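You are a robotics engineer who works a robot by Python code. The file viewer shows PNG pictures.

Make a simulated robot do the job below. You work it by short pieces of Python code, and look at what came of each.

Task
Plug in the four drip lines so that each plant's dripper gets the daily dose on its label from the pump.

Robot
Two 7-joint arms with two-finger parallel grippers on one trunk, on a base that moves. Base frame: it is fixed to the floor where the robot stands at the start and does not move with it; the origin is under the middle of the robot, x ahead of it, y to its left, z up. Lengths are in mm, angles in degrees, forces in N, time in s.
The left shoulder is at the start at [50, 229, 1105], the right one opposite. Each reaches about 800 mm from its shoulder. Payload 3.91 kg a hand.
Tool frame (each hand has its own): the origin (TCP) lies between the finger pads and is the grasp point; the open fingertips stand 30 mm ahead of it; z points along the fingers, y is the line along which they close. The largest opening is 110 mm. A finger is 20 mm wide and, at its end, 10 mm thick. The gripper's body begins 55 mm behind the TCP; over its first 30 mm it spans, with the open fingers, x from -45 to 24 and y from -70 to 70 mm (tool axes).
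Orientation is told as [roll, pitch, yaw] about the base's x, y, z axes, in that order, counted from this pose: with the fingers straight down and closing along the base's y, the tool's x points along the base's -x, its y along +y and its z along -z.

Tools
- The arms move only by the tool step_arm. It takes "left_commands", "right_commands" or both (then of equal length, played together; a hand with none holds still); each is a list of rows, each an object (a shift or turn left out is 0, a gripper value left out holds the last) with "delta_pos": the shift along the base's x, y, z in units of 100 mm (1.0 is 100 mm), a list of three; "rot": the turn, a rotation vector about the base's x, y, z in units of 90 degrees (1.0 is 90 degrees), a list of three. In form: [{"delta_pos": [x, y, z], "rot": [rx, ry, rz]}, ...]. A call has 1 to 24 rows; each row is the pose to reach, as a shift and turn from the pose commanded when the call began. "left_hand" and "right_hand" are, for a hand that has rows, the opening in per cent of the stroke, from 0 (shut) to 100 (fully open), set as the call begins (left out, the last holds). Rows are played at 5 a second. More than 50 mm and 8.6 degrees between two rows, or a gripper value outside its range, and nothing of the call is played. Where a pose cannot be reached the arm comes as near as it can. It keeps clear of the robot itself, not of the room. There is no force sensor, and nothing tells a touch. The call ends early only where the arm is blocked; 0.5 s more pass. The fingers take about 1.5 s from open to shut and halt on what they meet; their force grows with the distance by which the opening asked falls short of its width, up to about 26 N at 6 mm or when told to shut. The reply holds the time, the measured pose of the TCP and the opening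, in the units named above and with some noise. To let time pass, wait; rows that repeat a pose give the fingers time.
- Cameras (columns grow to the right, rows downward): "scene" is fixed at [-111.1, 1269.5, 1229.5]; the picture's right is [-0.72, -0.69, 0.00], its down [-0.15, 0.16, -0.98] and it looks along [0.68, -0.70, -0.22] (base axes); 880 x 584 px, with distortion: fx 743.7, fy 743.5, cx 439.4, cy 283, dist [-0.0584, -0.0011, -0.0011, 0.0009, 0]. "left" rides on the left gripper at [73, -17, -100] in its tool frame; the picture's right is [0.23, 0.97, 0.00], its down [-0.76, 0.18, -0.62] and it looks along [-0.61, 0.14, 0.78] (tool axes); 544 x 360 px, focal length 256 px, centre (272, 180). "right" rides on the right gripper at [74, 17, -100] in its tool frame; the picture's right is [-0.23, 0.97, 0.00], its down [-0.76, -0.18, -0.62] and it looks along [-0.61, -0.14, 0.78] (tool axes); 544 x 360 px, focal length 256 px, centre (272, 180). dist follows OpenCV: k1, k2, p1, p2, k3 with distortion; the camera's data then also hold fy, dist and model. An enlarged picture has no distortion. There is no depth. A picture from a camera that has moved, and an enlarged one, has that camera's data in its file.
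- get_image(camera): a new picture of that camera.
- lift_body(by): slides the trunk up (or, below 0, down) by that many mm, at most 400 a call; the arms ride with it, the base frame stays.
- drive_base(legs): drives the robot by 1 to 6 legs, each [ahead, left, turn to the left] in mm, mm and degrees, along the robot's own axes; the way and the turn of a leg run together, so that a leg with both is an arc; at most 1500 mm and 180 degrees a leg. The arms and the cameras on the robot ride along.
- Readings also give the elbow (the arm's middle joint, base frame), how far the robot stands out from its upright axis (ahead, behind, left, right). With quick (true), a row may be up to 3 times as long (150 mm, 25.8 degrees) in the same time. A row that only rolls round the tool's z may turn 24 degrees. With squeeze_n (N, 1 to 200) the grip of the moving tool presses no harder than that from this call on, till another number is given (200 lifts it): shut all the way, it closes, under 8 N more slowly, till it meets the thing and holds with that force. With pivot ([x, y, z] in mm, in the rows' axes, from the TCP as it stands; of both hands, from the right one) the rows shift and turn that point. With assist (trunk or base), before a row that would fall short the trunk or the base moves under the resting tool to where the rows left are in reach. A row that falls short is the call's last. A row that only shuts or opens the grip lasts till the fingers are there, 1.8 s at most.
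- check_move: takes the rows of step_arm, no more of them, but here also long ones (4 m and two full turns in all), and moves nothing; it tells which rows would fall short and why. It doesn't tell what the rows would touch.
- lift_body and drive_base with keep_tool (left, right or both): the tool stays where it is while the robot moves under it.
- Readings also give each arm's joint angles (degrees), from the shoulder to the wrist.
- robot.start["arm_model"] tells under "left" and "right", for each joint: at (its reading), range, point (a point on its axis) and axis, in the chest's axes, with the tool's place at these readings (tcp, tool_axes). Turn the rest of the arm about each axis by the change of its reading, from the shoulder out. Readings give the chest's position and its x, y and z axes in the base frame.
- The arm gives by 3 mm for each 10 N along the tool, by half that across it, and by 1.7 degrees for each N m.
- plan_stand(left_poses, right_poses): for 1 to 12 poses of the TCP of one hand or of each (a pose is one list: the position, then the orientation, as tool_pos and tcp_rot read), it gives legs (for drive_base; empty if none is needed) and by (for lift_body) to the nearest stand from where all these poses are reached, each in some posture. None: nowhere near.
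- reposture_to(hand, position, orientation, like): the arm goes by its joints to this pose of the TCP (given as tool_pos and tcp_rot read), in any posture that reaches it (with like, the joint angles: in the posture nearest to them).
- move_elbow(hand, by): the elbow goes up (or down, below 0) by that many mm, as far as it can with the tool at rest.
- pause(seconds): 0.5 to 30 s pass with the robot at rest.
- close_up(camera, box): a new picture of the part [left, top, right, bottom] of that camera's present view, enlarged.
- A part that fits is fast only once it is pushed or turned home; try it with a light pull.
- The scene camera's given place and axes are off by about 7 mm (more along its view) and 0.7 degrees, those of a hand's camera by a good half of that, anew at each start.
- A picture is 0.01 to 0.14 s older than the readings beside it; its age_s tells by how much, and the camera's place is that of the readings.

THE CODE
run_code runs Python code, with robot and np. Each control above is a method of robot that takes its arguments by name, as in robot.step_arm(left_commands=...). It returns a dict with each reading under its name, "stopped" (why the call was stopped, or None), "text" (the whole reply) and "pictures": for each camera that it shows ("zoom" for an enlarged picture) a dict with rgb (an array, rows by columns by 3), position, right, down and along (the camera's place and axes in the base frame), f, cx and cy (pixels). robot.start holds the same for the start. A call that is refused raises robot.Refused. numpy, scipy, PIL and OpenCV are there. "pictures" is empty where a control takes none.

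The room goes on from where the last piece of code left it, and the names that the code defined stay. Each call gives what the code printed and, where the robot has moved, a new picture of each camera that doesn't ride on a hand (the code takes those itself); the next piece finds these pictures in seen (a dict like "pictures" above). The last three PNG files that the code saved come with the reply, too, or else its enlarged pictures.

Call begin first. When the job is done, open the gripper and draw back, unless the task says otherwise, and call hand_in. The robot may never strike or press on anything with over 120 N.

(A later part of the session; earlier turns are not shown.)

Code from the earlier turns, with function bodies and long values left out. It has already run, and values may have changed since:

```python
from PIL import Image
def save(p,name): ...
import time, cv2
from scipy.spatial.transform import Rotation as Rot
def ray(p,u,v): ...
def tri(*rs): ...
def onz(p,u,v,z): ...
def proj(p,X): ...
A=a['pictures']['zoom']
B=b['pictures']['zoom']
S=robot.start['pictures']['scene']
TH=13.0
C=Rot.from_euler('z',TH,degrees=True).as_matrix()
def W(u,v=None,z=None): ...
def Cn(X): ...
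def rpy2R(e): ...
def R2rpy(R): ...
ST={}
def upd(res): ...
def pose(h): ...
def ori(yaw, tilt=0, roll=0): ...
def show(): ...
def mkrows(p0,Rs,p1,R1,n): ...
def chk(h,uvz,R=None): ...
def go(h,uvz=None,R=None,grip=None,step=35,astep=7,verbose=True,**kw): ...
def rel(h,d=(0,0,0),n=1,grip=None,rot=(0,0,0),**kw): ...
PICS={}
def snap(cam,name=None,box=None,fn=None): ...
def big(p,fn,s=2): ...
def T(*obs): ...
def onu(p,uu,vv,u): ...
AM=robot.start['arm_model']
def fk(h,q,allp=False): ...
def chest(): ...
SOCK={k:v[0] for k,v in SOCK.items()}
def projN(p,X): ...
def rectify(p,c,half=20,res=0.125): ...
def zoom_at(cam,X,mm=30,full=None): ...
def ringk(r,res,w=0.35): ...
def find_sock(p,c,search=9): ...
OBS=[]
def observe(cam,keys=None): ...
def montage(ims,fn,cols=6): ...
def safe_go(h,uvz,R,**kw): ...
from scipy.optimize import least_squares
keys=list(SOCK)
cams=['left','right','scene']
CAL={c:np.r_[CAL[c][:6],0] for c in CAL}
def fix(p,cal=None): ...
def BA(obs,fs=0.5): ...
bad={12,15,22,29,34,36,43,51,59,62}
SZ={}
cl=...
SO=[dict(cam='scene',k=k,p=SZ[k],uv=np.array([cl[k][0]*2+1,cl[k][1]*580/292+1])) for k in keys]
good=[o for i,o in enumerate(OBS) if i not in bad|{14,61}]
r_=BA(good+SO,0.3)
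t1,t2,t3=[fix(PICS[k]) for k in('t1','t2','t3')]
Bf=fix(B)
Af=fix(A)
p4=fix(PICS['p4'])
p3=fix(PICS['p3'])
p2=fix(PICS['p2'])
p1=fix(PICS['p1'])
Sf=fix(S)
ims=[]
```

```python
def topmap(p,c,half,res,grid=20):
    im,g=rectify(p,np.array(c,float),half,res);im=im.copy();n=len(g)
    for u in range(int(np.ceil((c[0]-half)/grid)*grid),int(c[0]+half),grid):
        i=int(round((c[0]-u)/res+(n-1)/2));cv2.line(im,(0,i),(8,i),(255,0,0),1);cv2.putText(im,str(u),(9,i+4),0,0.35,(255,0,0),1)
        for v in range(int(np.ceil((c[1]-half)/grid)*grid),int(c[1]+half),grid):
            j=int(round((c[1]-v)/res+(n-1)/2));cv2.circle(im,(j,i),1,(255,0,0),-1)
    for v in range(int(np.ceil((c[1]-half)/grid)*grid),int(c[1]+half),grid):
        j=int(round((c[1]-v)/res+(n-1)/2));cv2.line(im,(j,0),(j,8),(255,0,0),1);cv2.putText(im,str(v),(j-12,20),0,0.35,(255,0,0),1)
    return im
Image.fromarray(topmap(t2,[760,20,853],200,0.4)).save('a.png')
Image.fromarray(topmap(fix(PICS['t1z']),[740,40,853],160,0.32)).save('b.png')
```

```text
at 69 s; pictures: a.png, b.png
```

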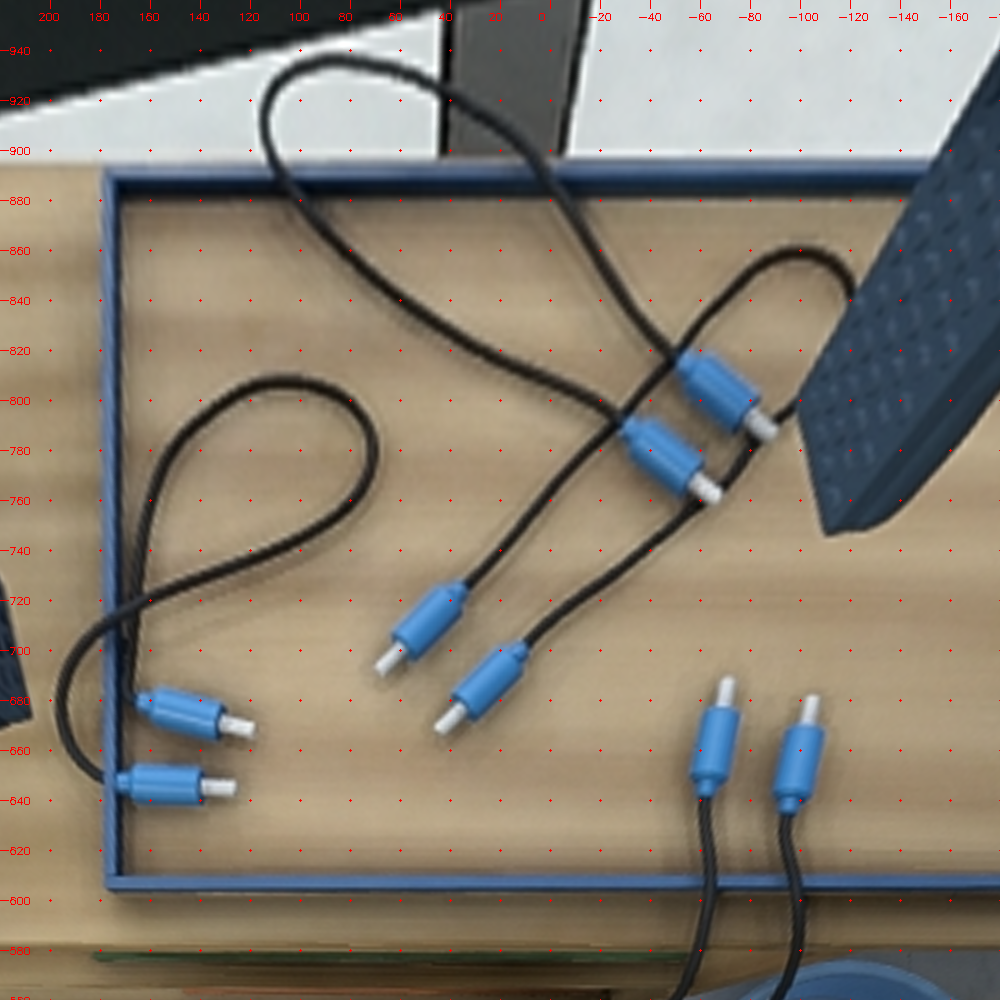

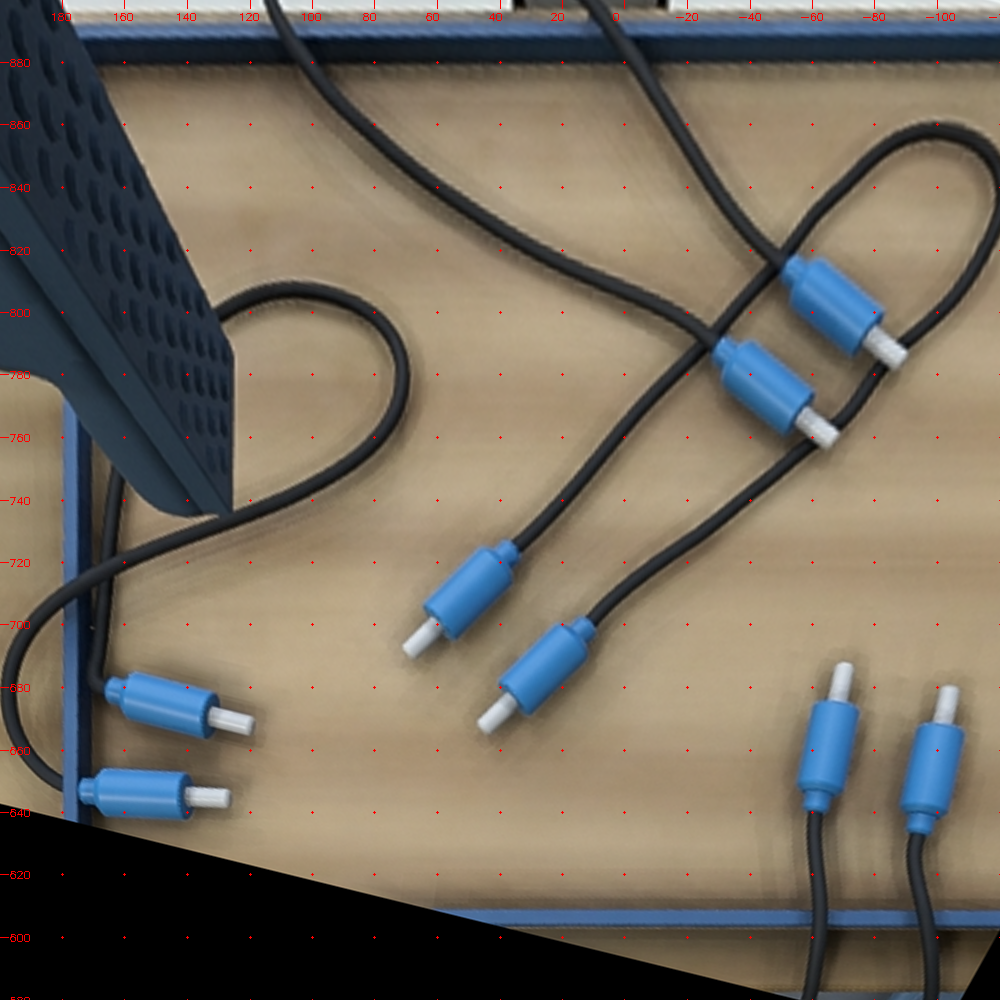

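```python
def drive_to(u,v,hd=0,**kw):
    b=ST['robot x, y, heading'];d=W(u,v,0)[:2]-np.array(b[:2])
    # translate in the present heading, then turn
    a_=np.radians(b[2]);ah=d@[np.cos(a_),np.sin(a_)];lf=d@[-np.sin(a_),np.cos(a_)];tn=TH+hd-b[2]
    legs=[[float(ah),float(lf),0]] if np.hypot(ah,lf)>3 else []
    if abs(tn)>2: legs.append([0,0,float(tn)])
    if legs:
        res=upd(robot.drive_base(legs=legs,**kw))
        if res['stopped']: print('STOPPED',res['stopped'])
def pathrows(h,wps,step=35,astep=7):
    p0,Rs=pose(h);out=[];pa,Ra=p0,Rs
    for uvz,Rb in wps:
        pb=W(uvz);rv=Rot.from_matrix(Rb@Ra.T).as_rotvec()
        n=int(max(1,np.ceil(np.linalg.norm(pb-pa)/step),np.ceil(np.degrees(np.linalg.norm(rv))/astep)))
        for i in range(1,n+1): out.append((pa+(pb-pa)*i/n,Rot.from_rotvec(rv*i/n).as_matrix()@Ra))
        pa,Ra=pb,Rb
    return out
def torows(p0,Rs,ps): return [{'delta_pos':list((p-p0)/100),'rot':list(np.degrees(Rot.from_matrix(R@Rs.T).as_rotvec())/90)} for p,R in ps]
def chkp(h,wps):
    ps=pathrows(h,wps,120,30)
    return robot.check_move(**{h+'_commands':torows(*pose(h),ps)})['text']
def path(h,wps,step=35,astep=7,grip=None,**kw):
    ps=pathrows(h,wps,step,astep);p0,Rs=pose(h)
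    for i in range(0,len(ps),22):
        ch=ps[i:i+22];args={h+'_commands':torows(p0,Rs,ch)};args.update(kw)
        if grip is not None and i==0: args[h+'_hand']=grip
        res=upd(robot.step_arm(**args));p0,Rs=ch[-1]
        if res['stopped'] or 'short' in res['text']:
            print('PROBLEM',res['stopped'],[l for l in res['text'].split('\n') if 'short' in l]);return False
    return True
def settle(h,uvz,R,tol=0.7,n=3):
    for i in range(n):
        upd(robot.pause(seconds=0.5));p,Rr=pose(h);e=W(uvz)-p;ea=np.degrees(Rot.from_matrix(R@Rr.T).magnitude())
        if np.linalg.norm(e)<tol and ea<0.4: break
        if i<n-1: upd(robot.step_arm(**{h+'_commands':mkrows(p,Rr,W(uvz),R,1)}))
    return Cn(e)
go('left',[520,800,1100],ori(0,30))
drive_to(170,150);show()
print(chkp('right',[([650,-90,1000],ori(-90,0)),([650,-97,950],ori(-192,-30)),([645,-97,870],ori(-192,-30))]))
```

```text
off by 4.0 0.2 .9, 42.1, -82.0, 110.1, -81.6, 99.6, -110.2]
right_elbow: [416.8, 225.7, 1174.0]
left joints allow a turn about the tool's z of: [50.0, -280.0]
trunk travel left (down, up): [-323.0, 180.0]
robot x, y, heading: [43.3, 569.1, 13.6]
stands out: [464.0, 295.0, 576.0, 484.0]
chest position: [41.9, 569.3, 1103.2]
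chest axes: [[0.9721, 0.2345, -0.0001], [-0.2345, 0.9721, 0.0002], [0.0001, -0.0002, 1.0]]
left uvz [ 520.3  417.3 1097.6] rpyC [  0.1 -30.    0.3] w 109.9 elb [ 321.  681. 1162.] q [ 117   70  -79  137  -85   96 -114]
right uvz [ 600.2   14.7 1059.6] rpyC [  0.1 -10.   -0. ] w 110.3 elb [ 457. -255. 1175.] q [ 106   42  -82  110  -82  100 -110]
base [169. 165.] 0.5 chest z 1103.8 t 74.5 stopped None
right hand would fall short: row 8, 9 (row 8: joint 7 at its end (1 is at the shoulder); short by 4.0 mm and 116.0 degrees; another posture of the arm reaches the last pose; with assist the robot looks for a place from which the rows are in reach)
at 75 s; pictures: scene
```

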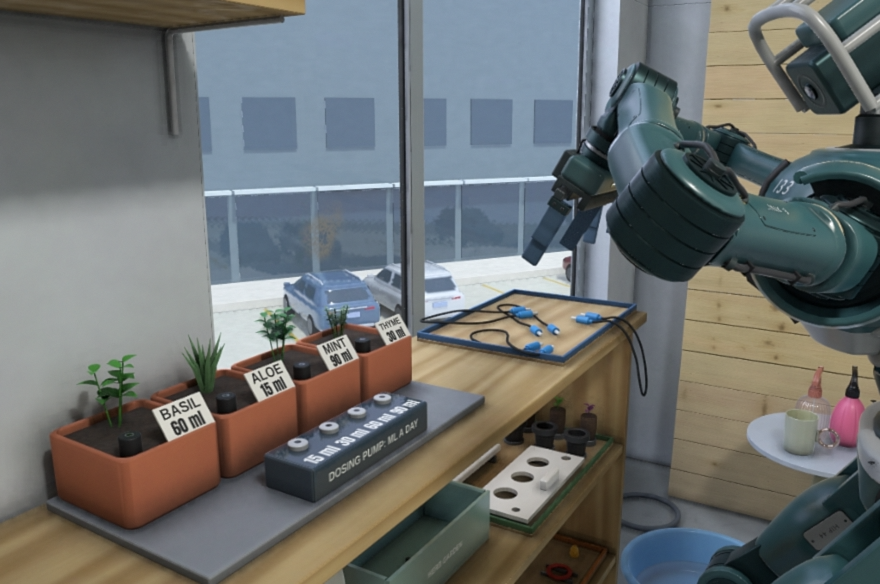

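```python
def torows(p0,Rs,ps):
    rows=[];prev=np.zeros(3)
    for p,R in ps:
        rv=Rot.from_matrix(R@Rs.T).as_rotvec();n=np.linalg.norm(rv)
        if n>1e-6:
            alt=rv*(1-2*np.pi/n)
            if np.linalg.norm(alt-prev)<np.linalg.norm(rv-prev): rv=alt
        prev=rv;rows.append({'delta_pos':list((p-p0)/100),'rot':list(np.degrees(rv)/90)})
    return rows
wps=[([650,-60,1020],ori(-90,0)),([642,-97,930],ori(-192,-30))]
t=chkp('right',wps+[([642,-97,877],ori(-192,-30))]);print(t)
if 'every' in t:
    path('right',wps,grip=40);print(settle('right',*wps[-1]));show()
    p=fix(snap('right','d1'));big(p,'a.png')
    z=fix(zoom_at('right',[657,-83,853],mm=35,full=p));PICS['d1z']=z;save(z,'b.png')
    z=fix(zoom_at('scene',[657,-83,873],mm=35,full=Sf));PICS['d1s']=z;save(z,'c.png')
```

```text
every row is in reach
[0.16 0.38 0.  ]
left uvz [ 519.7  418.2 1096.7] rpyC [  0.1 -30.    0.3] w 109.9 elb [ 319.  680. 1161.] q [ 117   70  -79  136  -84   97 -114]
right uvz [641.8 -97.4 930. ] rpyC [  0.1  30.  168. ] w 44.3 elb [ 383. -330. 1104.] q [  93   63  -94  123 -119   80   76]
base [169. 166.] 0.5 chest z 1099.1 t 83.7 stopped None
at 84 s; pictures: scene, a.png, b.png, c.png
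```

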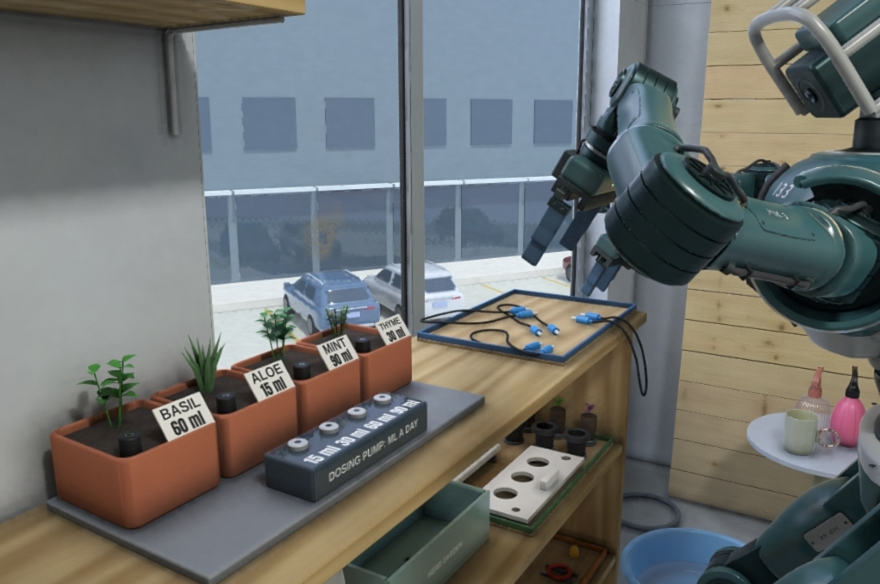

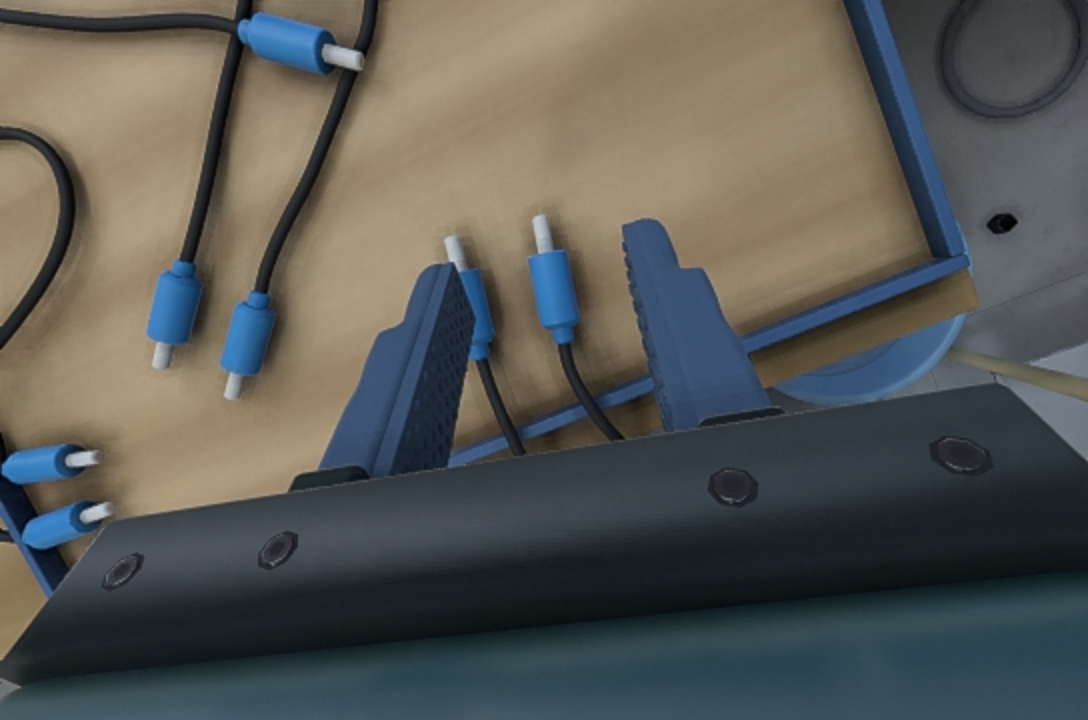

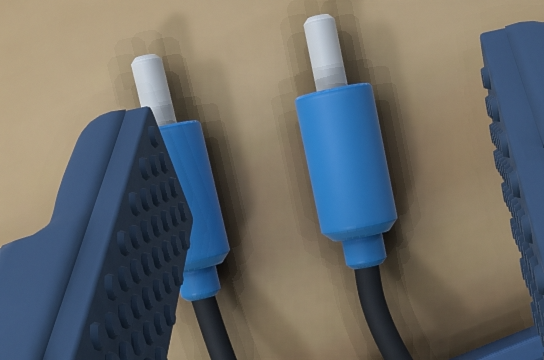

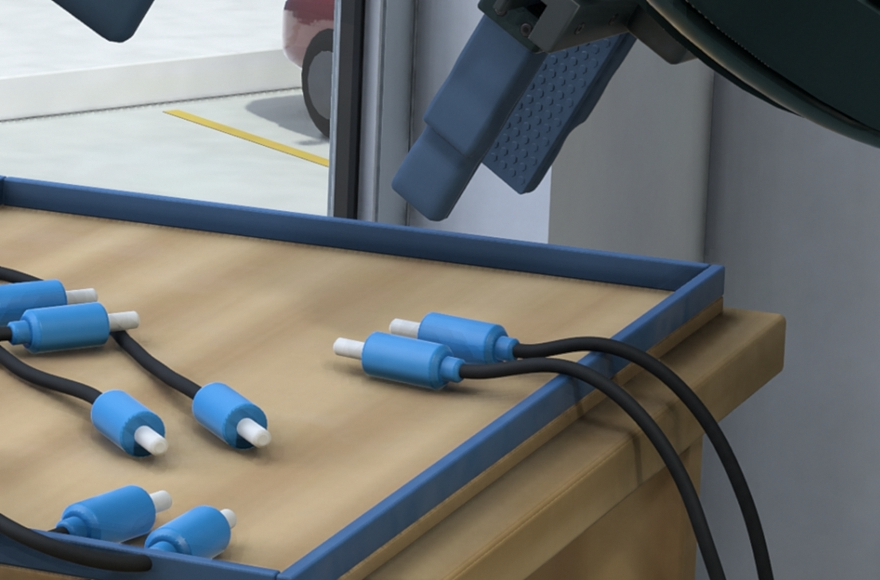

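```python
from scipy.optimize import minimize
from scipy.ndimage import map_coordinates
DIM=dict(rb=7.5,Lb=28.,rs=3.0,Ls=13.,rr=4.2,Lr=7.)
def adir(yaw,el): # unit vector to the tip, counter frame
    y,e=np.radians([yaw,el]);return np.array([np.cos(y)*np.cos(e),np.sin(y)*np.cos(e),np.sin(e)])
def plug_edges(p,c,a,D=None):
    # c: centre of the shoulder face, a: axis to the tip (counter frame). returns points, outward directions
    D=D or DIM;o=Cn(p['position']);w=o-c;wa=w@a;e1=w-wa*a;d=np.linalg.norm(e1);e1/=d;e2=np.cross(a,e1)
    P=[];N=[]
    def side(r,t0,t1,n):
        ph=np.arccos(min(0.99,r/d))
        for s in(1,-1):
            nn=np.cos(ph)*e1+s*np.sin(ph)*e2
            for t in np.linspace(t0,t1,n): P.append(c+a*t+r*nn);N.append(nn)
    def arc(r,t,sg,near,n,lim=70):
        for ph in np.radians(np.linspace(-lim,lim,n)):
            nn=(1 if near else -1)*np.cos(ph)*e1+np.sin(ph)*e2
            P.append(c+a*t+r*nn);m=sg*a+1.0*np.sin(ph)*e2;N.append(m/np.linalg.norm(m))
    side(D['rb'],-D['Lb']+2,-1.5,14)
    hid=max(0,-wa/d)*D['rb']
    side(D['rs'],min(hid+1,D['Ls']-2),D['Ls']-1.2,10)
    hid=max(0,(wa+D['Lb'])/d)*D['rb']
    if hid<D['Lr']-2: side(D['rr'],-D['Lb']-D['Lr']+1,-D['Lb']-hid-1,3)
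    arc(D['rs']-0.4,D['Ls'],1,wa<D['Ls'],7)
    arc(D['rb']-0.3,0,1,True,10)
    arc(D['rr']-0.3,-D['Lb']-D['Lr'],-1,True,5)
    return np.array(P),np.array(N)
def prep(p):
    if 'lab' not in p: p['lab']=cv2.cvtColor(p['rgb'].astype('float32')/255,cv2.COLOR_RGB2Lab)
    return p
def edge_score(p,c,a,w,D=None):
    P,N=plug_edges(p,c,a,D);key='b%.2f'%w
    if key not in p:
        s=p['f']/((W(c)-p['position'])@p['along']);p[key]=cv2.GaussianBlur(p['lab'],(0,0),max(0.6,w*s*0.6))
    L=p[key]
    def samp(X):
        uv=(projN(p,X@C.T)-0.5).astype('float32');return cv2.remap(L,uv[None,:,0],uv[None,:,1],cv2.INTER_LINEAR,borderMode=cv2.BORDER_REPLICATE)[0]
    d=np.linalg.norm(samp(P+N*w)-samp(P-N*w),axis=1)
    return np.mean(d/(d+25))
def fit_plug(ps,c,a,ws=(1.6,0.8,0.4),fixel=False,free=False):
    ps=[prep(p) for p in ps];c=np.array(c,float);a=np.array(a,float);a/=np.linalg.norm(a);D=dict(DIM)
    for w in ws:
        e1=np.cross(a,[0,0,1.]) if abs(a[2])<0.9 else np.cross(a,[1.,0,0]);e1/=np.linalg.norm(e1);e2=np.cross(a,e1)
        def un(x):
            aa=a+e1*x[3]/20+(0 if fixel else e2*x[4]/20);aa/=np.linalg.norm(aa);m=c-a*8+x[:3]*(np.array([1,1,0]) if fixel else 1)
            DD=dict(D)
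            if free and w<0.9:
                for i,k in enumerate(DD): DD[k]=D[k]+x[5+i]*0.5
            return m+aa*8,aa,DD
        def f(x):
            cc,aa,DD=un(x);return -sum(edge_score(p,cc,aa,w,DD) for p in ps)
        n=11 if(free and w<0.9) else 5
        s=minimize(f,np.zeros(n),method='Nelder-Mead',options=dict(initial_simplex=np.vstack([np.zeros(n),np.eye(n)*w*1.2]),xatol=0.02,fatol=1e-5,maxfev=500 if n==5 else 1500))
        c,a,D=un(s.x)
    if free: print({k:round(v,2) for k,v in D.items()})
    return c,a,[round(float(edge_score(p,c,a,ws[-1],D)),2) for p in ps]
def overlay(p,c,a,mm=32,size=400,extra=()):
    P,N=plug_edges(p,c,a);uv=projN(p,P@C.T);m=proj(p,W(c-a*10));s=p['f']/((W(c)-p['position'])@p['along'])
    k=size/(2*mm*s);M=np.array([[k,0,size/2-k*(m[0]-0.5)],[0,k,size/2-k*(m[1]-0.5)]])
    im=cv2.warpAffine(p['rgb'],M,(size,size),flags=cv2.INTER_CUBIC)
    for q in uv: cv2.circle(im,tuple(np.round((q-m)*k+size/2).astype(int).tolist()),1,(255,0,0),-1)
    for X in extra: cv2.drawMarker(im,tuple(np.round((proj(p,W(X))-m)*k+size/2).astype(int).tolist()),(0,255,0),cv2.MARKER_CROSS,10,1)
    return im
def yel(a): return np.degrees([np.arctan2(a[1],a[0]),np.arcsin(a[2])]).round(1)
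zz,zs,zt=PICS['d1z'],PICS['d1s'],fix(PICS['t1z'])
t0=time.time()
c,a,sc=fit_plug([zz,zs],[667,-101.5,854],adir(-12,0),free=True);print(c,yel(a),sc,time.time()-t0)
ims=[overlay(q,c,a) for q in(zz,zs,zt)]
c2,a2,sc=fit_plug([zz,zs],[675,-68,854],adir(-11,0),free=True);print(c2,yel(a2),sc)
ims+=[overlay(q,c2,a2) for q in(zz,zs,zt)];montage(ims,'a.png',3)
```

```text
{'rb': np.float64(7.46), 'Lb': np.float64(28.45), 'rs': np.float64(2.9), 'Ls': np.float64(13.71), 'rr': np.float64(3.99), 'Lr': np.float64(5.39)}
[ 668.37 -100.33  853.22] [-11.9  -0.1] [0.54, 0.32] 3.094363212585449
{'rb': np.float64(7.08), 'Lb': np.float64(27.63), 'rs': np.float64(2.98), 'Ls': np.float64(14.06), 'rr': np.float64(3.4), 'Lr': np.float64(5.91)}
[674.95 -66.9  853.3 ] [-10.   -0.7] [0.38, 0.31]
at 84 s; pictures: a.png
```

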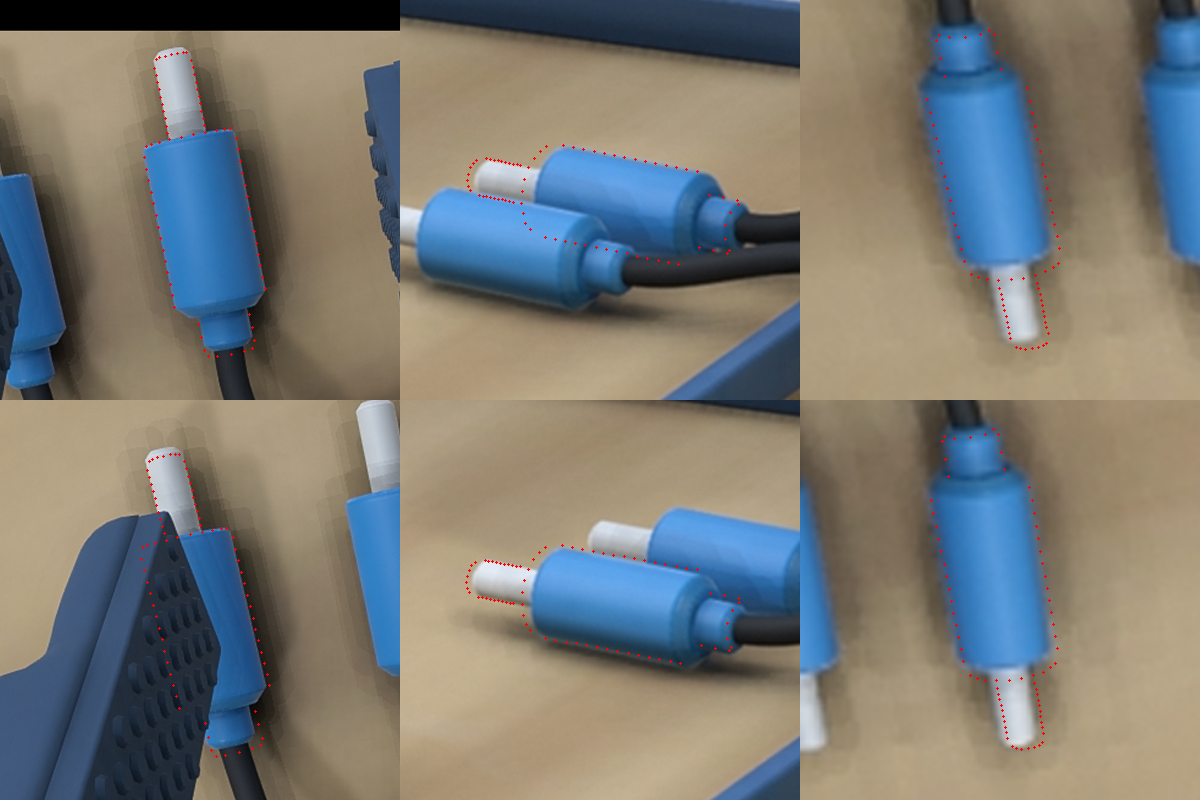

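```python
DIM=dict(rb=7.45,Lb=28.3,rs=2.9,Ls=14.,rr=4.0,Lr=5.7)
def pick_pose(c,a,yaw_tool=None,th=30,clear=0.0,back=15.5):
    yaw=yel(a)[0];d=adir(yaw,0);t=np.radians(th)
    drop=30*np.cos(t)+10*np.sin(t)       # lowest finger corner under the TCP
    z=c[2]-7.5+drop+clear;hh=z-c[2]
    z1=(hh-10*np.sin(t))/np.cos(t);x2=min(10,(30*np.cos(t)-hh)/max(1e-6,np.sin(t)))
    xm,zm=(-10+x2)/2,(z1+30)/2;off=zm*np.sin(t)+xm*np.cos(t)
    P=c-d*(back+off);P[2]=z
    return P,ori(yaw+180,-th)
P,Rp=pick_pose(c,a);print(P)
go('right',P+[0,0,25],Rp,grip=22);print(settle('right',P+[0,0,25],Rp))
go('right',P+[0,0,4],Rp,step=8);print(settle('right',P+[0,0,4],Rp));show()
z1=fix(zoom_at('right',c-a*10,mm=30));z2=fix(zoom_at('scene',c-a*10,mm=30,full=Sf))
montage([overlay(z1,c,a,size=560),overlay(z2,c,a,size=560)],'a.png',2)
```

```text
[642.76 -94.93 876.7 ]
[-0.61  0.75  0.3 ]
[0.28 0.13 0.5 ]
left uvz [ 519.7  418.2 1096.7] rpyC [  0.1 -30.    0.3] w 109.9 elb [ 319.  680. 1161.] q [ 117   70  -79  136  -84   97 -114]
right uvz [642.5 -95.1 880.2] rpyC [  0.   30.  168.1] w 24.4 elb [ 388. -323. 1086.] q [  86   62  -97  122 -126   75   79]
base [169. 166.] 0.5 chest z 1099.1 t 88.5 stopped None
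at 89 s; pictures: scene, a.png
```

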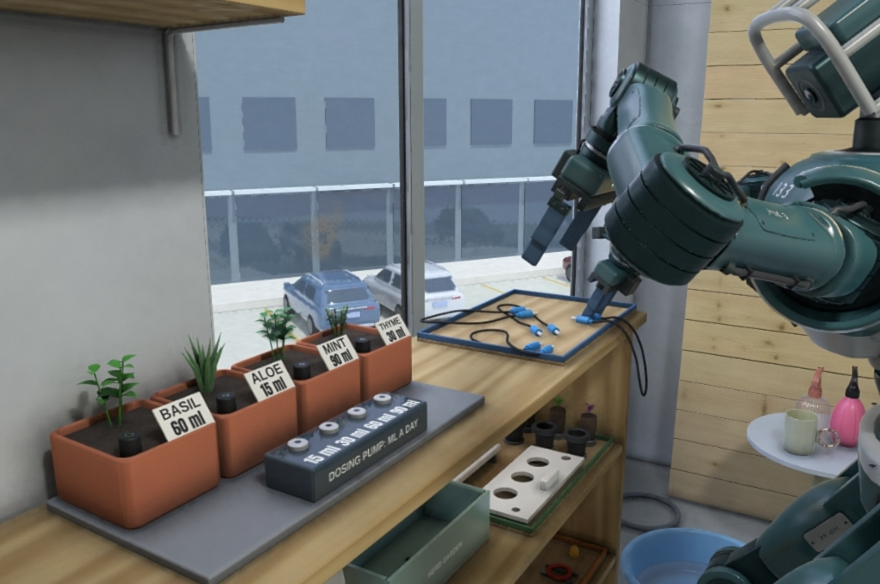

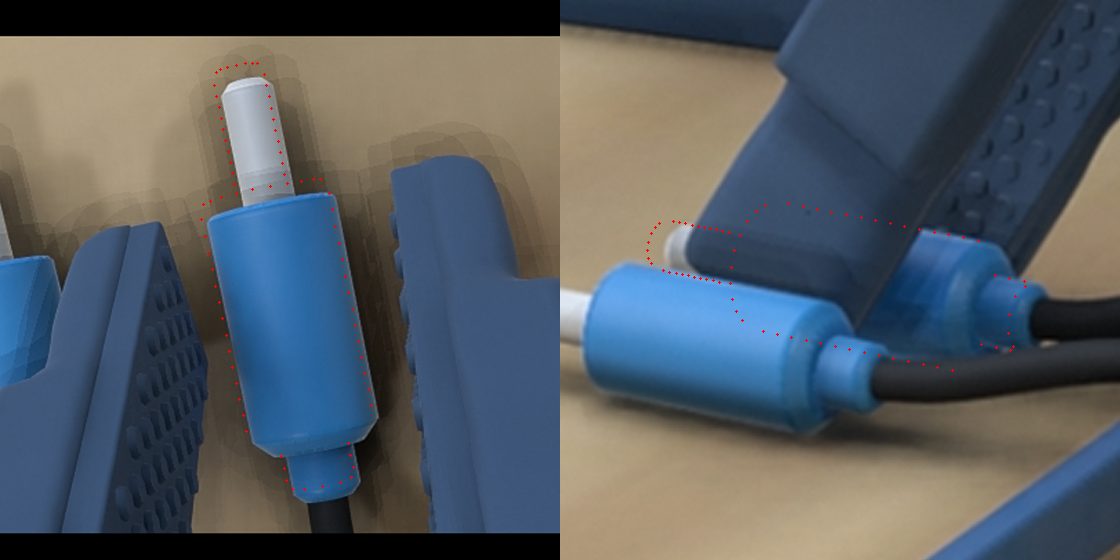

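```python
P2=P-a*2.0;P2[2]=876.3
go('right',P2,Rp);print(settle('right',P2,Rp,n=2))
rel('right',grip=0,n=1);upd(robot.pause(seconds=0.5));show()
go('right',P2+[0,0,40],Rp,step=10);upd(robot.pause(seconds=0.5));show()
cc=c+[0,0,40]-a*2
z1=fix(zoom_at('right',cc-a*10,mm=30));z2=fix(zoom_at('scene',cc-a*10,mm=30,full=Sf))
c1,a1,sc=fit_plug([z1,z2],cc,a);print(c1,yel(a1),sc)
def to_tool(h,c,a):
    p,R=pose(h);return R.T@(W(c)-p),R.T@W(a)
def from_tool(h,g):
    p,R=pose(h);return Cn(p+R@g[0]),Cn(R@g[1])
G={};G['right']=to_tool('right',c1,a1);print(G)
montage([overlay(z1,c1,a1,size=560),overlay(z2,c1,a1,size=560)],'a.png',2)
```

```text
[ 1.06  0.42 -0.6 ]
left uvz [ 519.4  418.5 1096.8] rpyC [  0.  -30.    0.3] w 109.9 elb [ 319.  680. 1161.] q [ 117   70  -79  136  -84   97 -114]
right uvz [640.8 -93.6 875.9] rpyC [  0.   30.1 168.1] w 13.4 elb [ 390. -327. 1086.] q [  86   62  -97  122 -127   75   80]
base [169. 166.] 0.5 chest z 1099.1 t 92.1 stopped None
off by 3.6 0.3 : [89.6, 62.5, -94.0, 122.6, -121.7, 78.6, 76.8]
right_elbow: [449.2, -233.1, 1099.7]
right joints allow a turn about the tool's z of: [100.0, -260.0]
trunk travel left (down, up): [-319.0, 184.0]
robot x, y, heading: [127.5, 199.6, 13.5]
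stands out: [496.0, 295.0, 576.0, 556.0]
chest position: [128.3, 197.1, 1102.0]
chest axes: [[0.9715, 0.237, -0.0001], [-0.237, 0.9715, 0.0], [0.0001, 0.0, 1.0]]
left uvz [ 519.7  418.2 1096.8] rpyC [  0.1 -30.    0.3] w 109.9 elb [ 320.  681. 1159.] q [ 117   70  -79  136  -85   96 -114]
right uvz [642.7 -97.4 915.5] rpyC [  0.2  29.9 168.1] w 13.4 elb [ 386. -326. 1101.] q [  90   62  -94  123 -122   79   77]
base [169. 166.] 0.5 chest z 1101.9 t 94.1 stopped None
[ 668.1  -101.66  892.35] [-23.7  -3.5] [0.17, 0.25]
{'right': (array([10.8 , -1.16, 32.91]), array([0.82, 0.2 , 0.54]))}
at 94 s; pictures: scene, a.png
```

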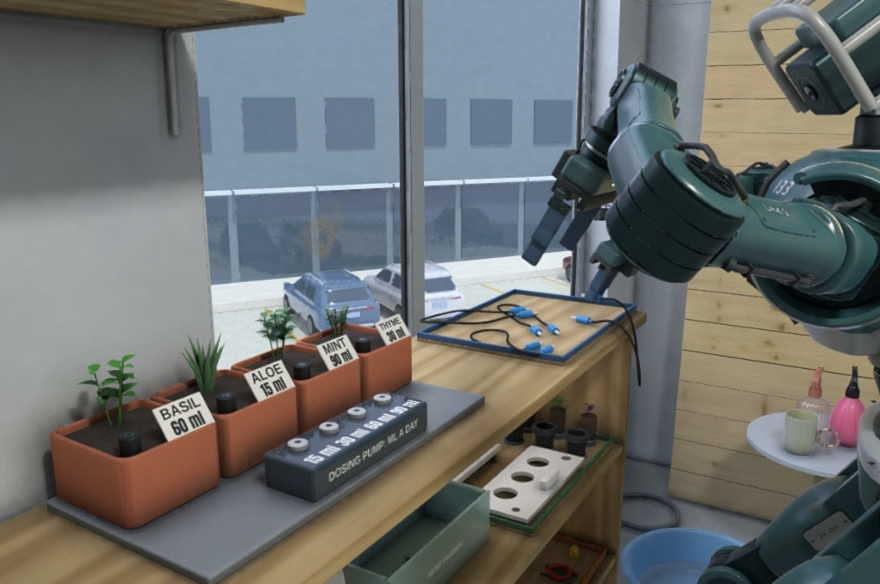

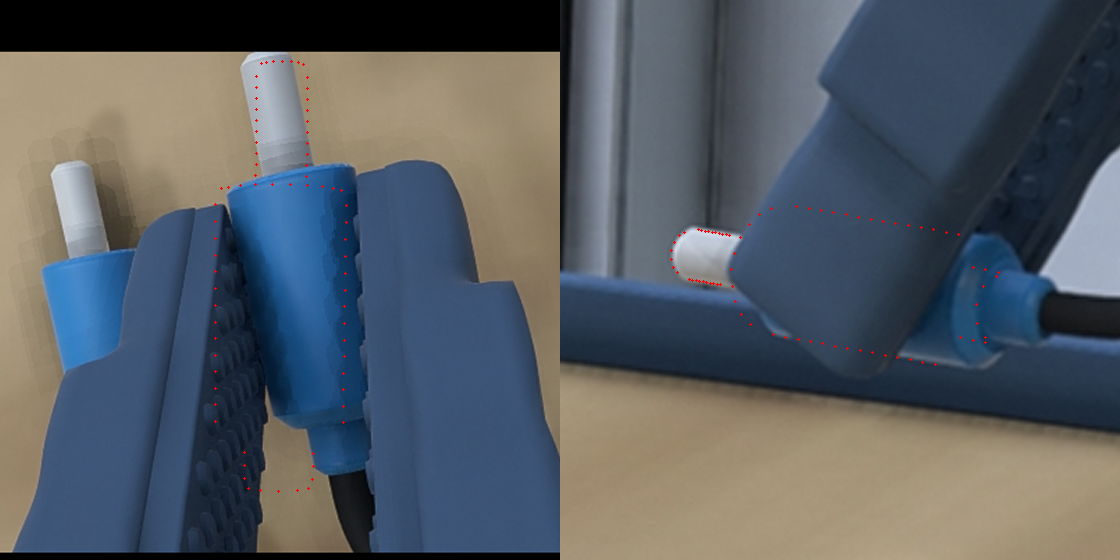

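```python
G['right']=(np.array([10.,0,33.5]),np.array([np.sin(np.radians(60)),0,np.cos(np.radians(60))]))
path('right',[([700,-80,1000],ori(-192,-30))],step=20)
upd(robot.lift_body(by=130));show()
s1=snap('scene',box=[440,100,800,420],fn='a.png')
wps=[([730,-70,1250],ori(-192,-45)),([730,-70,1350],ori(-192,-50))]
print(chkp('right',wps));path('right',wps,step=15);show()
s2=snap('scene',box=[400,0,800,420],fn='b.png')
```

```text
left uvz [ 520.2  416.4 1226.6] rpyC [  0.1 -30.    0.3] w 109.9 elb [ 316.  679. 1292.] q [ 118   70  -80  136  -84   96 -114]
right uvz [ 699.3  -77.6 1128.9] rpyC [  0.1  29.9 168.2] w 13.4 elb [ 425. -294. 1261.] q [  99   53  -89  108 -110   85   69]
base [169. 166.] 0.5 chest z 1230.8 t 98.1 stopped None
every row is in reach
left uvz [ 520.1  417.7 1225.9] rpyC [  0.1 -30.    0.3] w 109.9 elb [ 317.  679. 1292.] q [ 118   70  -80  136  -85   96 -114]
right uvz [ 730.1  -68.2 1349.3] rpyC [ -0.5  49.9 167.8] w 13.4 elb [ 435. -263. 1339.] q [ 116   44  -80   96 -113   93   60]
base [169. 166.] 0.5 chest z 1232.4 t 102.6 stopped None
at 103 s; pictures: scene, a.png, b.png
```

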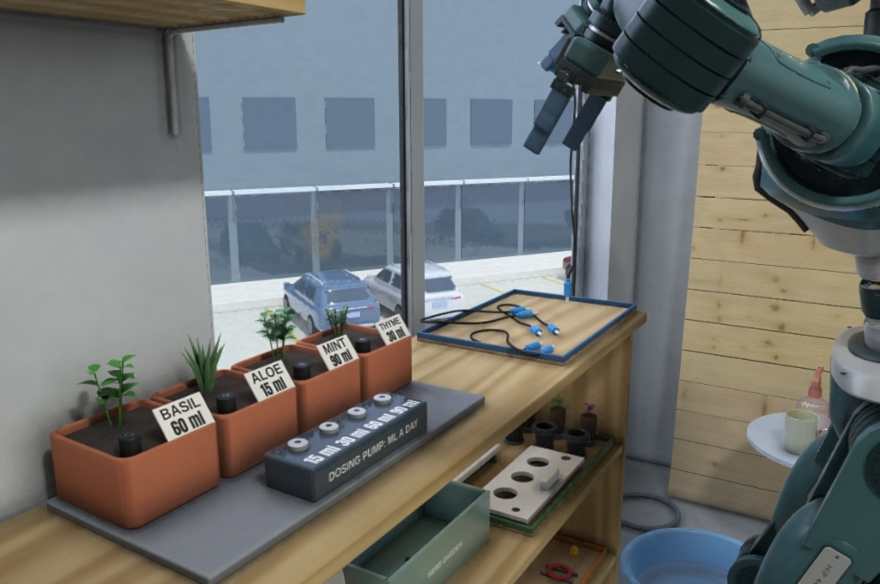

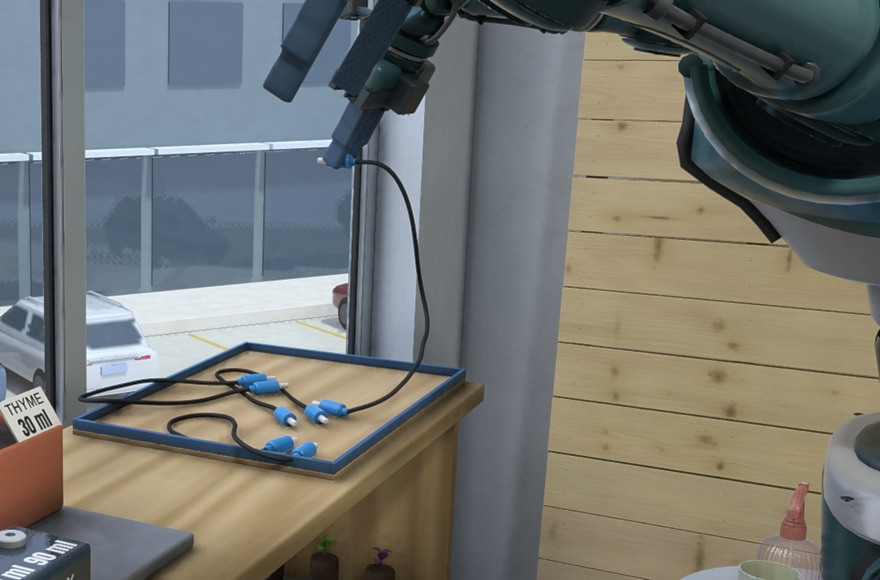

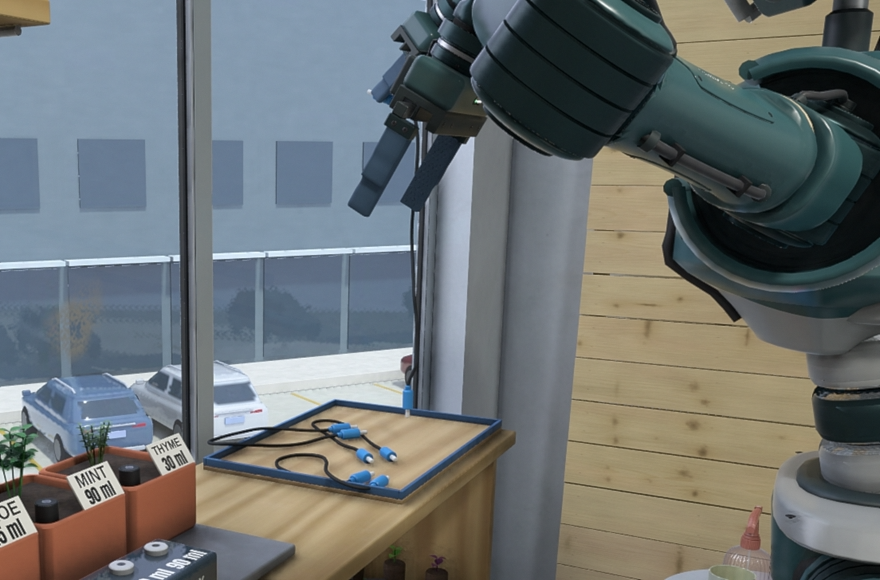

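```python
wps=[([700,-50,1340],ori(-140,-25)),([660,-20,1330],ori(-80,15)),([640,0,1320],ori(-30,45)),([640,20,1320],ori(10,60))]
t=chkp('right',wps);print(t)
if 'every' in t:
    path('right',wps,step=20,astep=4);upd(robot.pause(seconds=2));show()
    for i in range(2):
        s2=snap('scene',box=[380,0,780,420],fn='ab'[i]+'.png');upd(robot.pause(seconds=0.6))
```

```text
every row is in reach
left uvz [ 520.3  417.6 1225.9] rpyC [  0.1 -30.    0.3] w 109.9 elb [ 319.  681. 1295.] q [ 118   71  -80  137  -85   96 -114]
right uvz [ 639.8   18.1 1320.1] rpyC [  0.4 -59.9  10. ] w 13.4 elb [ 359. -290. 1403.] q [ 143   50 -110  125 -107   64 -107]
base [169. 166.] 0.5 chest z 1233.9 t 118.9 stopped None
at 121 s; pictures: scene, a.png, b.png
```

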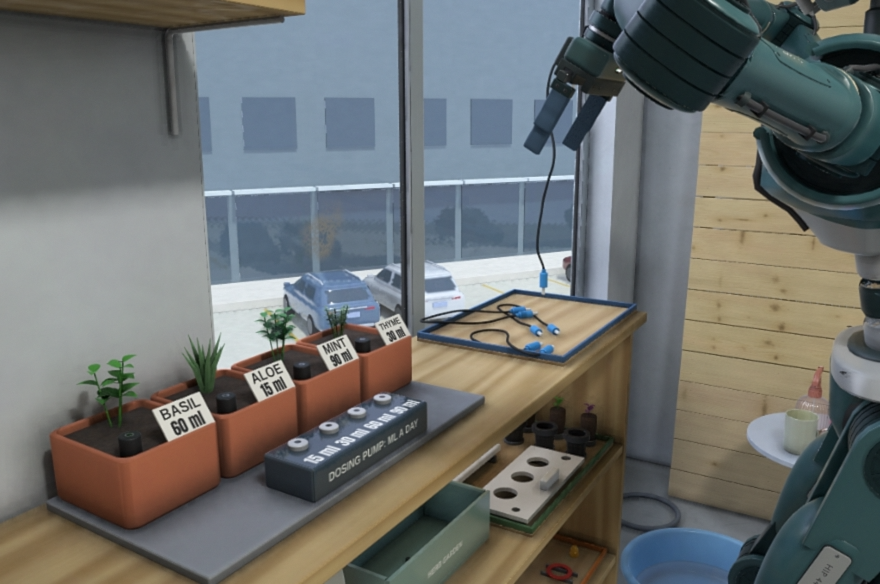

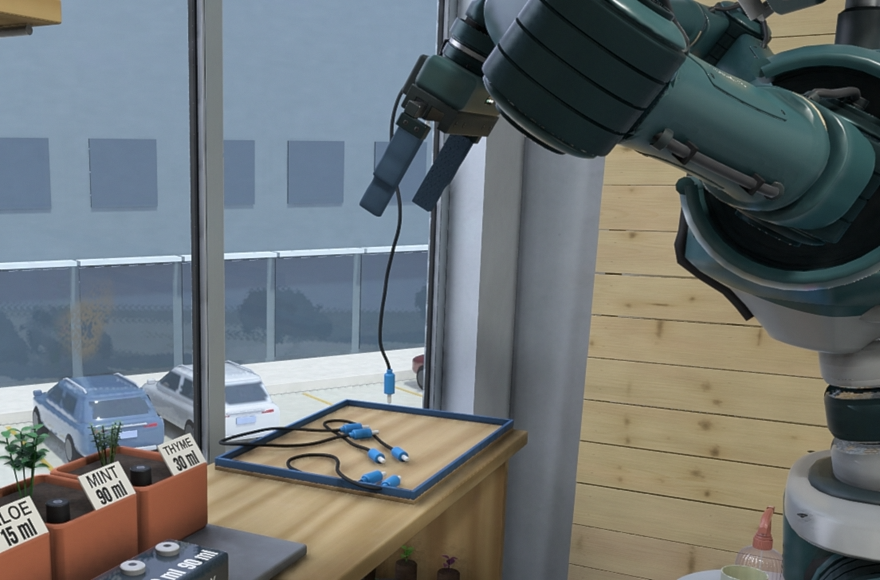

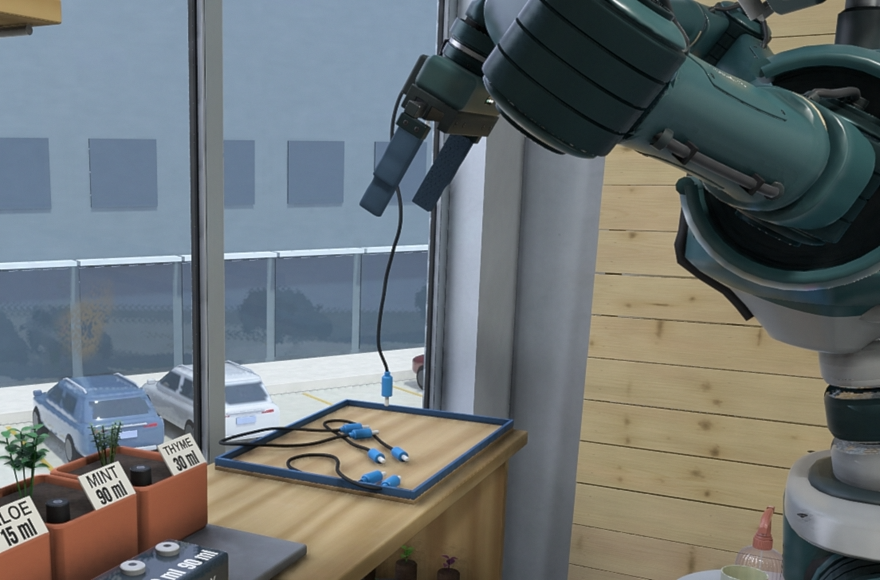

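```python
wps=[([560,300,1050],ori(-15,50)),([600,130,975],ori(-30,60))]
t=chkp('left',wps);print(t)
if 'every' in t:
    path('left',wps,grip=50);upd(robot.pause(seconds=3));show()
    pl=fix(snap('left'));big(pl,'a.png');ps_=fix(snap('scene',box=[440,150,700,330],fn='b.png'));pr=fix(snap('right'));big(pr,'c.png')
```

```text
left hand would fall short: row 1, 2, 3, 4 (row 1: joint 4 at its end (1 is at the shoulder); short by 44.0 mm and 5.0 degrees; another posture of the arm reaches the last pose; with assist the robot looks for a place from which the rows are in reach)
at 121 s; pictures: scene
```

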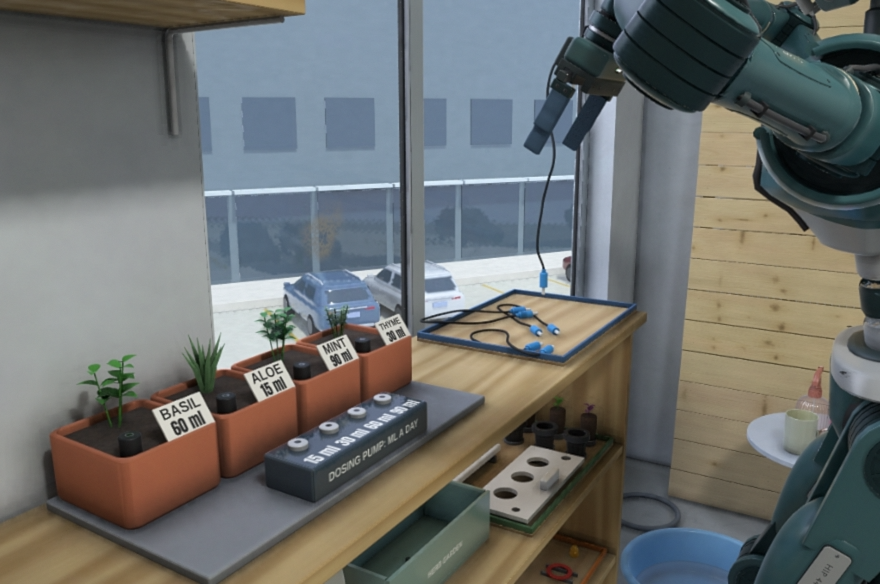

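```python
wps=[([620,380,1130],ori(-5,35)),([650,260,1020],ori(-20,55)),([620,130,975],ori(-30,60))]
t=chkp('left',wps);print(t)
if 'every' in t:
    path('left',wps,grip=50);upd(robot.pause(seconds=3));show()
    pl=fix(snap('left'));big(pl,'a.png');ps_=fix(snap('scene',box=[440,150,700,330],fn='b.png'));pr=fix(snap('right'));big(pr,'c.png')
```

```text
left hand would fall short: row 5, 6 (row 5: joint 5 at its end (1 is at the shoulder); short by 51.0 mm and 4.0 degrees; another posture of the arm reaches the last pose; with assist the robot looks for a place from which the rows are in reach)
at 121 s; pictures: scene
```

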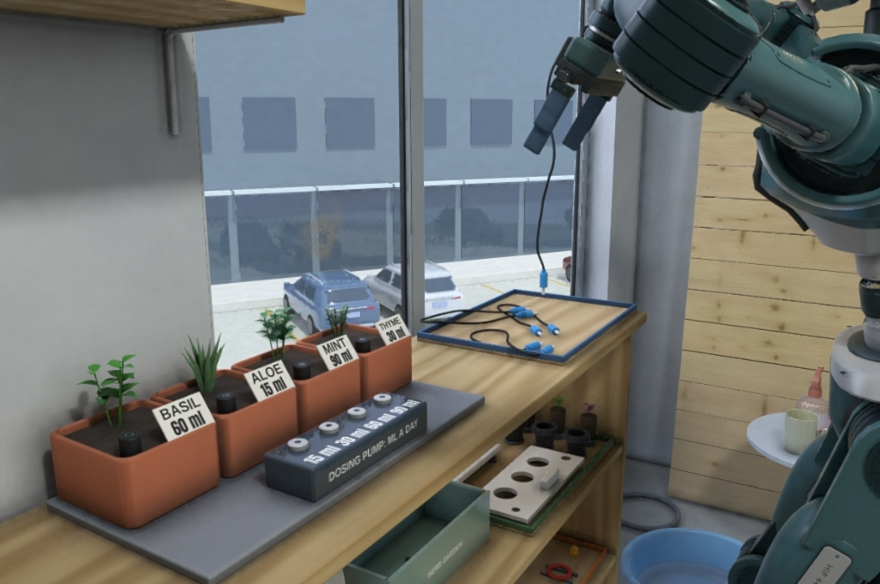

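```python
def ik(h,P,R,q0,elz=None,it=60):
    q=np.array(q0,float)
    for k in range(it):
        Pt,Rt,pts,axs=fk(h,q,True)
        e=np.r_[(P-Pt)/300,Rot.from_matrix(R@Rt.T).as_rotvec()]
        J=np.array([np.r_[np.cross(axs[i],Pt-pts[i])/300,axs[i]] for i in range(7)]).T
        if elz is not None:
            e=np.r_[e,(elz-pts[3][2])/300];J=np.vstack([J,[np.cross(axs[i],pts[3]-pts[i])[2]/300 if i<3 else 0 for i in range(7)]])
        if np.linalg.norm(e)<2e-4: return q,True
        dq=J.T@np.linalg.solve(J@J.T+1e-4*np.eye(len(e)),e);m=np.abs(dq).max()
        q+=np.degrees(dq*min(1,0.3/m))
    return q,False
def postures(h,uvz,R,base=None,cz=None,els=(80,0,-80,-160,-230)):
    b=ST['robot x, y, heading']
    bp,hd=(np.array([b[0],b[1],0]),b[2]) if base is None else (W(base[0],base[1],0),TH+base[2])
    cz=cz or ST['chest position'][2];cR=Rot.from_euler('z',hd,degrees=True).as_matrix();cp=bp+[0,0,cz]
    P=cR.T@(W(uvz)-cp);Rr=cR.T@R;q=[100,45,-90,105,-90,70,-100];rg=np.array(AM[h]['range'])
    for el in els:
        q1,ok=ik(h,P,Rr,q,el)
        if not ok: print('  el',el,'none');continue
        q=q1;qq=(q+180)%360-180;mg=np.minimum(qq-rg[:,0],rg[:,1]-qq)
        print('  el',el,np.round(qq).astype(int),'margin',int(mg.min()),'j',mg.argmin()+1,'elbow',Cn(cp+cR@fk(h,q,True)[2][3]).round(0))
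for cz in(1230,1100,1020):
    print(cz,'left dangle');postures('left',[690,50,965],ori(-20,60),cz=cz)
    print(cz,'right hold');postures('right',[640,20,1320],ori(10,60),cz=cz,els=(240,160,80,0))
print('insert');
for cz in(1100,1000):
    print('left aloe',cz);postures('left',[753,737,972],ori(-10,60),base=(130,640,0),cz=cz)
    print('right o15',cz);postures('right',[668,712,930],ori(20,60),base=(130,640,0),cz=cz)
```

```text
1230 left dangle
  el 80 [ 110  -23 -147   89 -151   49  -36] margin 0 j 2 elbow [ 488.  267. 1310.]
  el 0 [  92   -5 -125   89 -159   60  -65] margin 4 j 5 elbow [ 525.  354. 1230.]
  el -80 [  76    3 -106   89 -168   65  -85] margin -4 j 5 elbow [ 517.  393. 1150.]
  el -160 [  59    5  -87   89 -178   67 -104] margin -14 j 5 elbow [ 483.  402. 1070.]
  el -230 [  41    0  -66   89  171   66 -125] margin -7 j 5 elbow [ 425.  380. 1000.]
1230 right hold
  el 240 [ 166   38 -137  124  -99   45 -101] margin 4 j 1 elbow [ 299. -244. 1470.]
  el 160 [ 140   50 -106  124 -107   67 -108] margin 19 j 4 elbow [ 366. -286. 1390.]
  el 80 [ 110   50  -72  124 -115   85 -115] margin 19 j 4 elbow [ 423. -285. 1310.]
  el 0 [  87   39  -44  124 -126  102 -125] margin 12 j 6 elbow [ 472. -245. 1230.]
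1100 left dangle
  el 80 [ 106    0 -114   98 -143   62  -76] margin 20 j 5 elbow [ 517.  381. 1180.]
  el 0 [  90    5  -98   98 -151   71  -92] margin 12 j 5 elbow [ 528.  404. 1100.]
  el -80 [  75    5  -82   98 -161   78 -108] margin 2 j 5 elbow [ 517.  404. 1020.]
  el -160 [  57    0  -65   98 -174   82 -126] margin -9 j 5 elbow [483. 377. 940.]
  el -230 [  36  -16  -43   98  167   80 -154] margin -3 j 5 elbow [401. 297. 870.]
1100 right hold
  el 240 [ 164   39 -120  103  -79   60 -126] margin 6 j 1 elbow [ 304. -242. 1340.]
  el 160 [ 130   42  -76  103 -100   86 -126] margin 28 j 6 elbow [ 405. -256. 1260.]
  el 80 [ 103   28  -39  103 -122  111 -135] margin 3 j 6 elbow [ 490. -196. 1180.]
  el 0 none
1020 left dangle
  el 80 [ 105    5  -98   98 -137   69  -92] margin 27 j 5 elbow [ 517.  404. 1100.]
  el 0 [  89    5  -82   98 -147   79 -106] margin 17 j 5 elbow [ 528.  404. 1020.]
  el -80 [  74    0  -67   98 -159   87 -121] margin 4 j 5 elbow [517. 381. 940.]
  el -160 [  55  -11  -48   98 -178   91 -143] margin -13 j 5 elbow [473. 322. 860.]
  el -230 none
1020 right hold
  el 240 [ 156   35 -103   86  -79   75 -136] margin 14 j 1 elbow [ 336. -223. 1260.]
  el 160 [ 122   28  -52   86 -111  104 -139] margin 10 j 6 elbow [ 453. -194. 1180.]
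  el 80 none
  el 0 none
insert
left aloe 1100
  el 80 [ 109   29 -121   99 -146   48  -85] margin 18 j 5 elbow [ 448. 1005. 1180.]
  el 0 [  90   34  -97   99 -149   57 -103] margin 15 j 5 elbow [ 447. 1028. 1100.]
  el -80 [  72   33  -72   99 -154   65 -120] margin 9 j 5 elbow [ 439. 1021. 1020.]
  el -160 [  54   24  -48   99 -162   72 -138] margin 1 j 5 elbow [422. 980. 940.]
  el -230 [  39    1  -20   99 -178   76 -166] margin -13 j 5 elbow [389. 869. 870.]
right o15 1100
  el 80 [ 107    5 -122  101 -150   56  -69] margin 14 j 5 elbow [ 480.  400. 1180.]
  el 0 [  91   12 -105  101 -155   65  -87] margin 8 j 5 elbow [ 487.  366. 1100.]
  el -80 [  75   14  -87  101 -162   71 -104] margin 1 j 5 elbow [ 475.  358. 1020.]
  el -160 [  57   10  -69  101 -171   75 -122] margin -6 j 5 elbow [444. 376. 940.]
  el -230 [  40   -1  -49  101  177   76 -144] margin -13 j 5 elbow [388. 431. 870.]
left aloe 1000
  el 80 [ 108   33 -102   98 -131   57 -107] margin 32 j 5 elbow [ 437. 1024. 1080.]
  el 0 [  89   33  -77   98 -139   68 -120] margin 25 j 5 elbow [ 450. 1023. 1000.]
  el -80 [  71   26  -52   98 -149   79 -135] margin 14 j 5 elbow [455. 990. 920.]
  el -160 [  56    7  -26   98 -168   88 -159] margin -3 j 5 elbow [445. 898. 840.]
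  el -230 none
right o15 1000
  el 80 [ 106   13 -102  102 -138   64  -91] margin 25 j 5 elbow [ 476.  363. 1080.]
  el 0 [  90   14  -85  102 -146   74 -105] margin 17 j 5 elbow [ 486.  357. 1000.]
  el -80 [  74   10  -68  102 -156   82 -120] margin 7 j 5 elbow [478. 376. 920.]
  el -160 [  57    0  -50  102 -171   88 -140] margin -6 j 5 elbow [446. 429. 840.]
  el -230 none
at 121 s; pictures: none, as the robot has not moved
```

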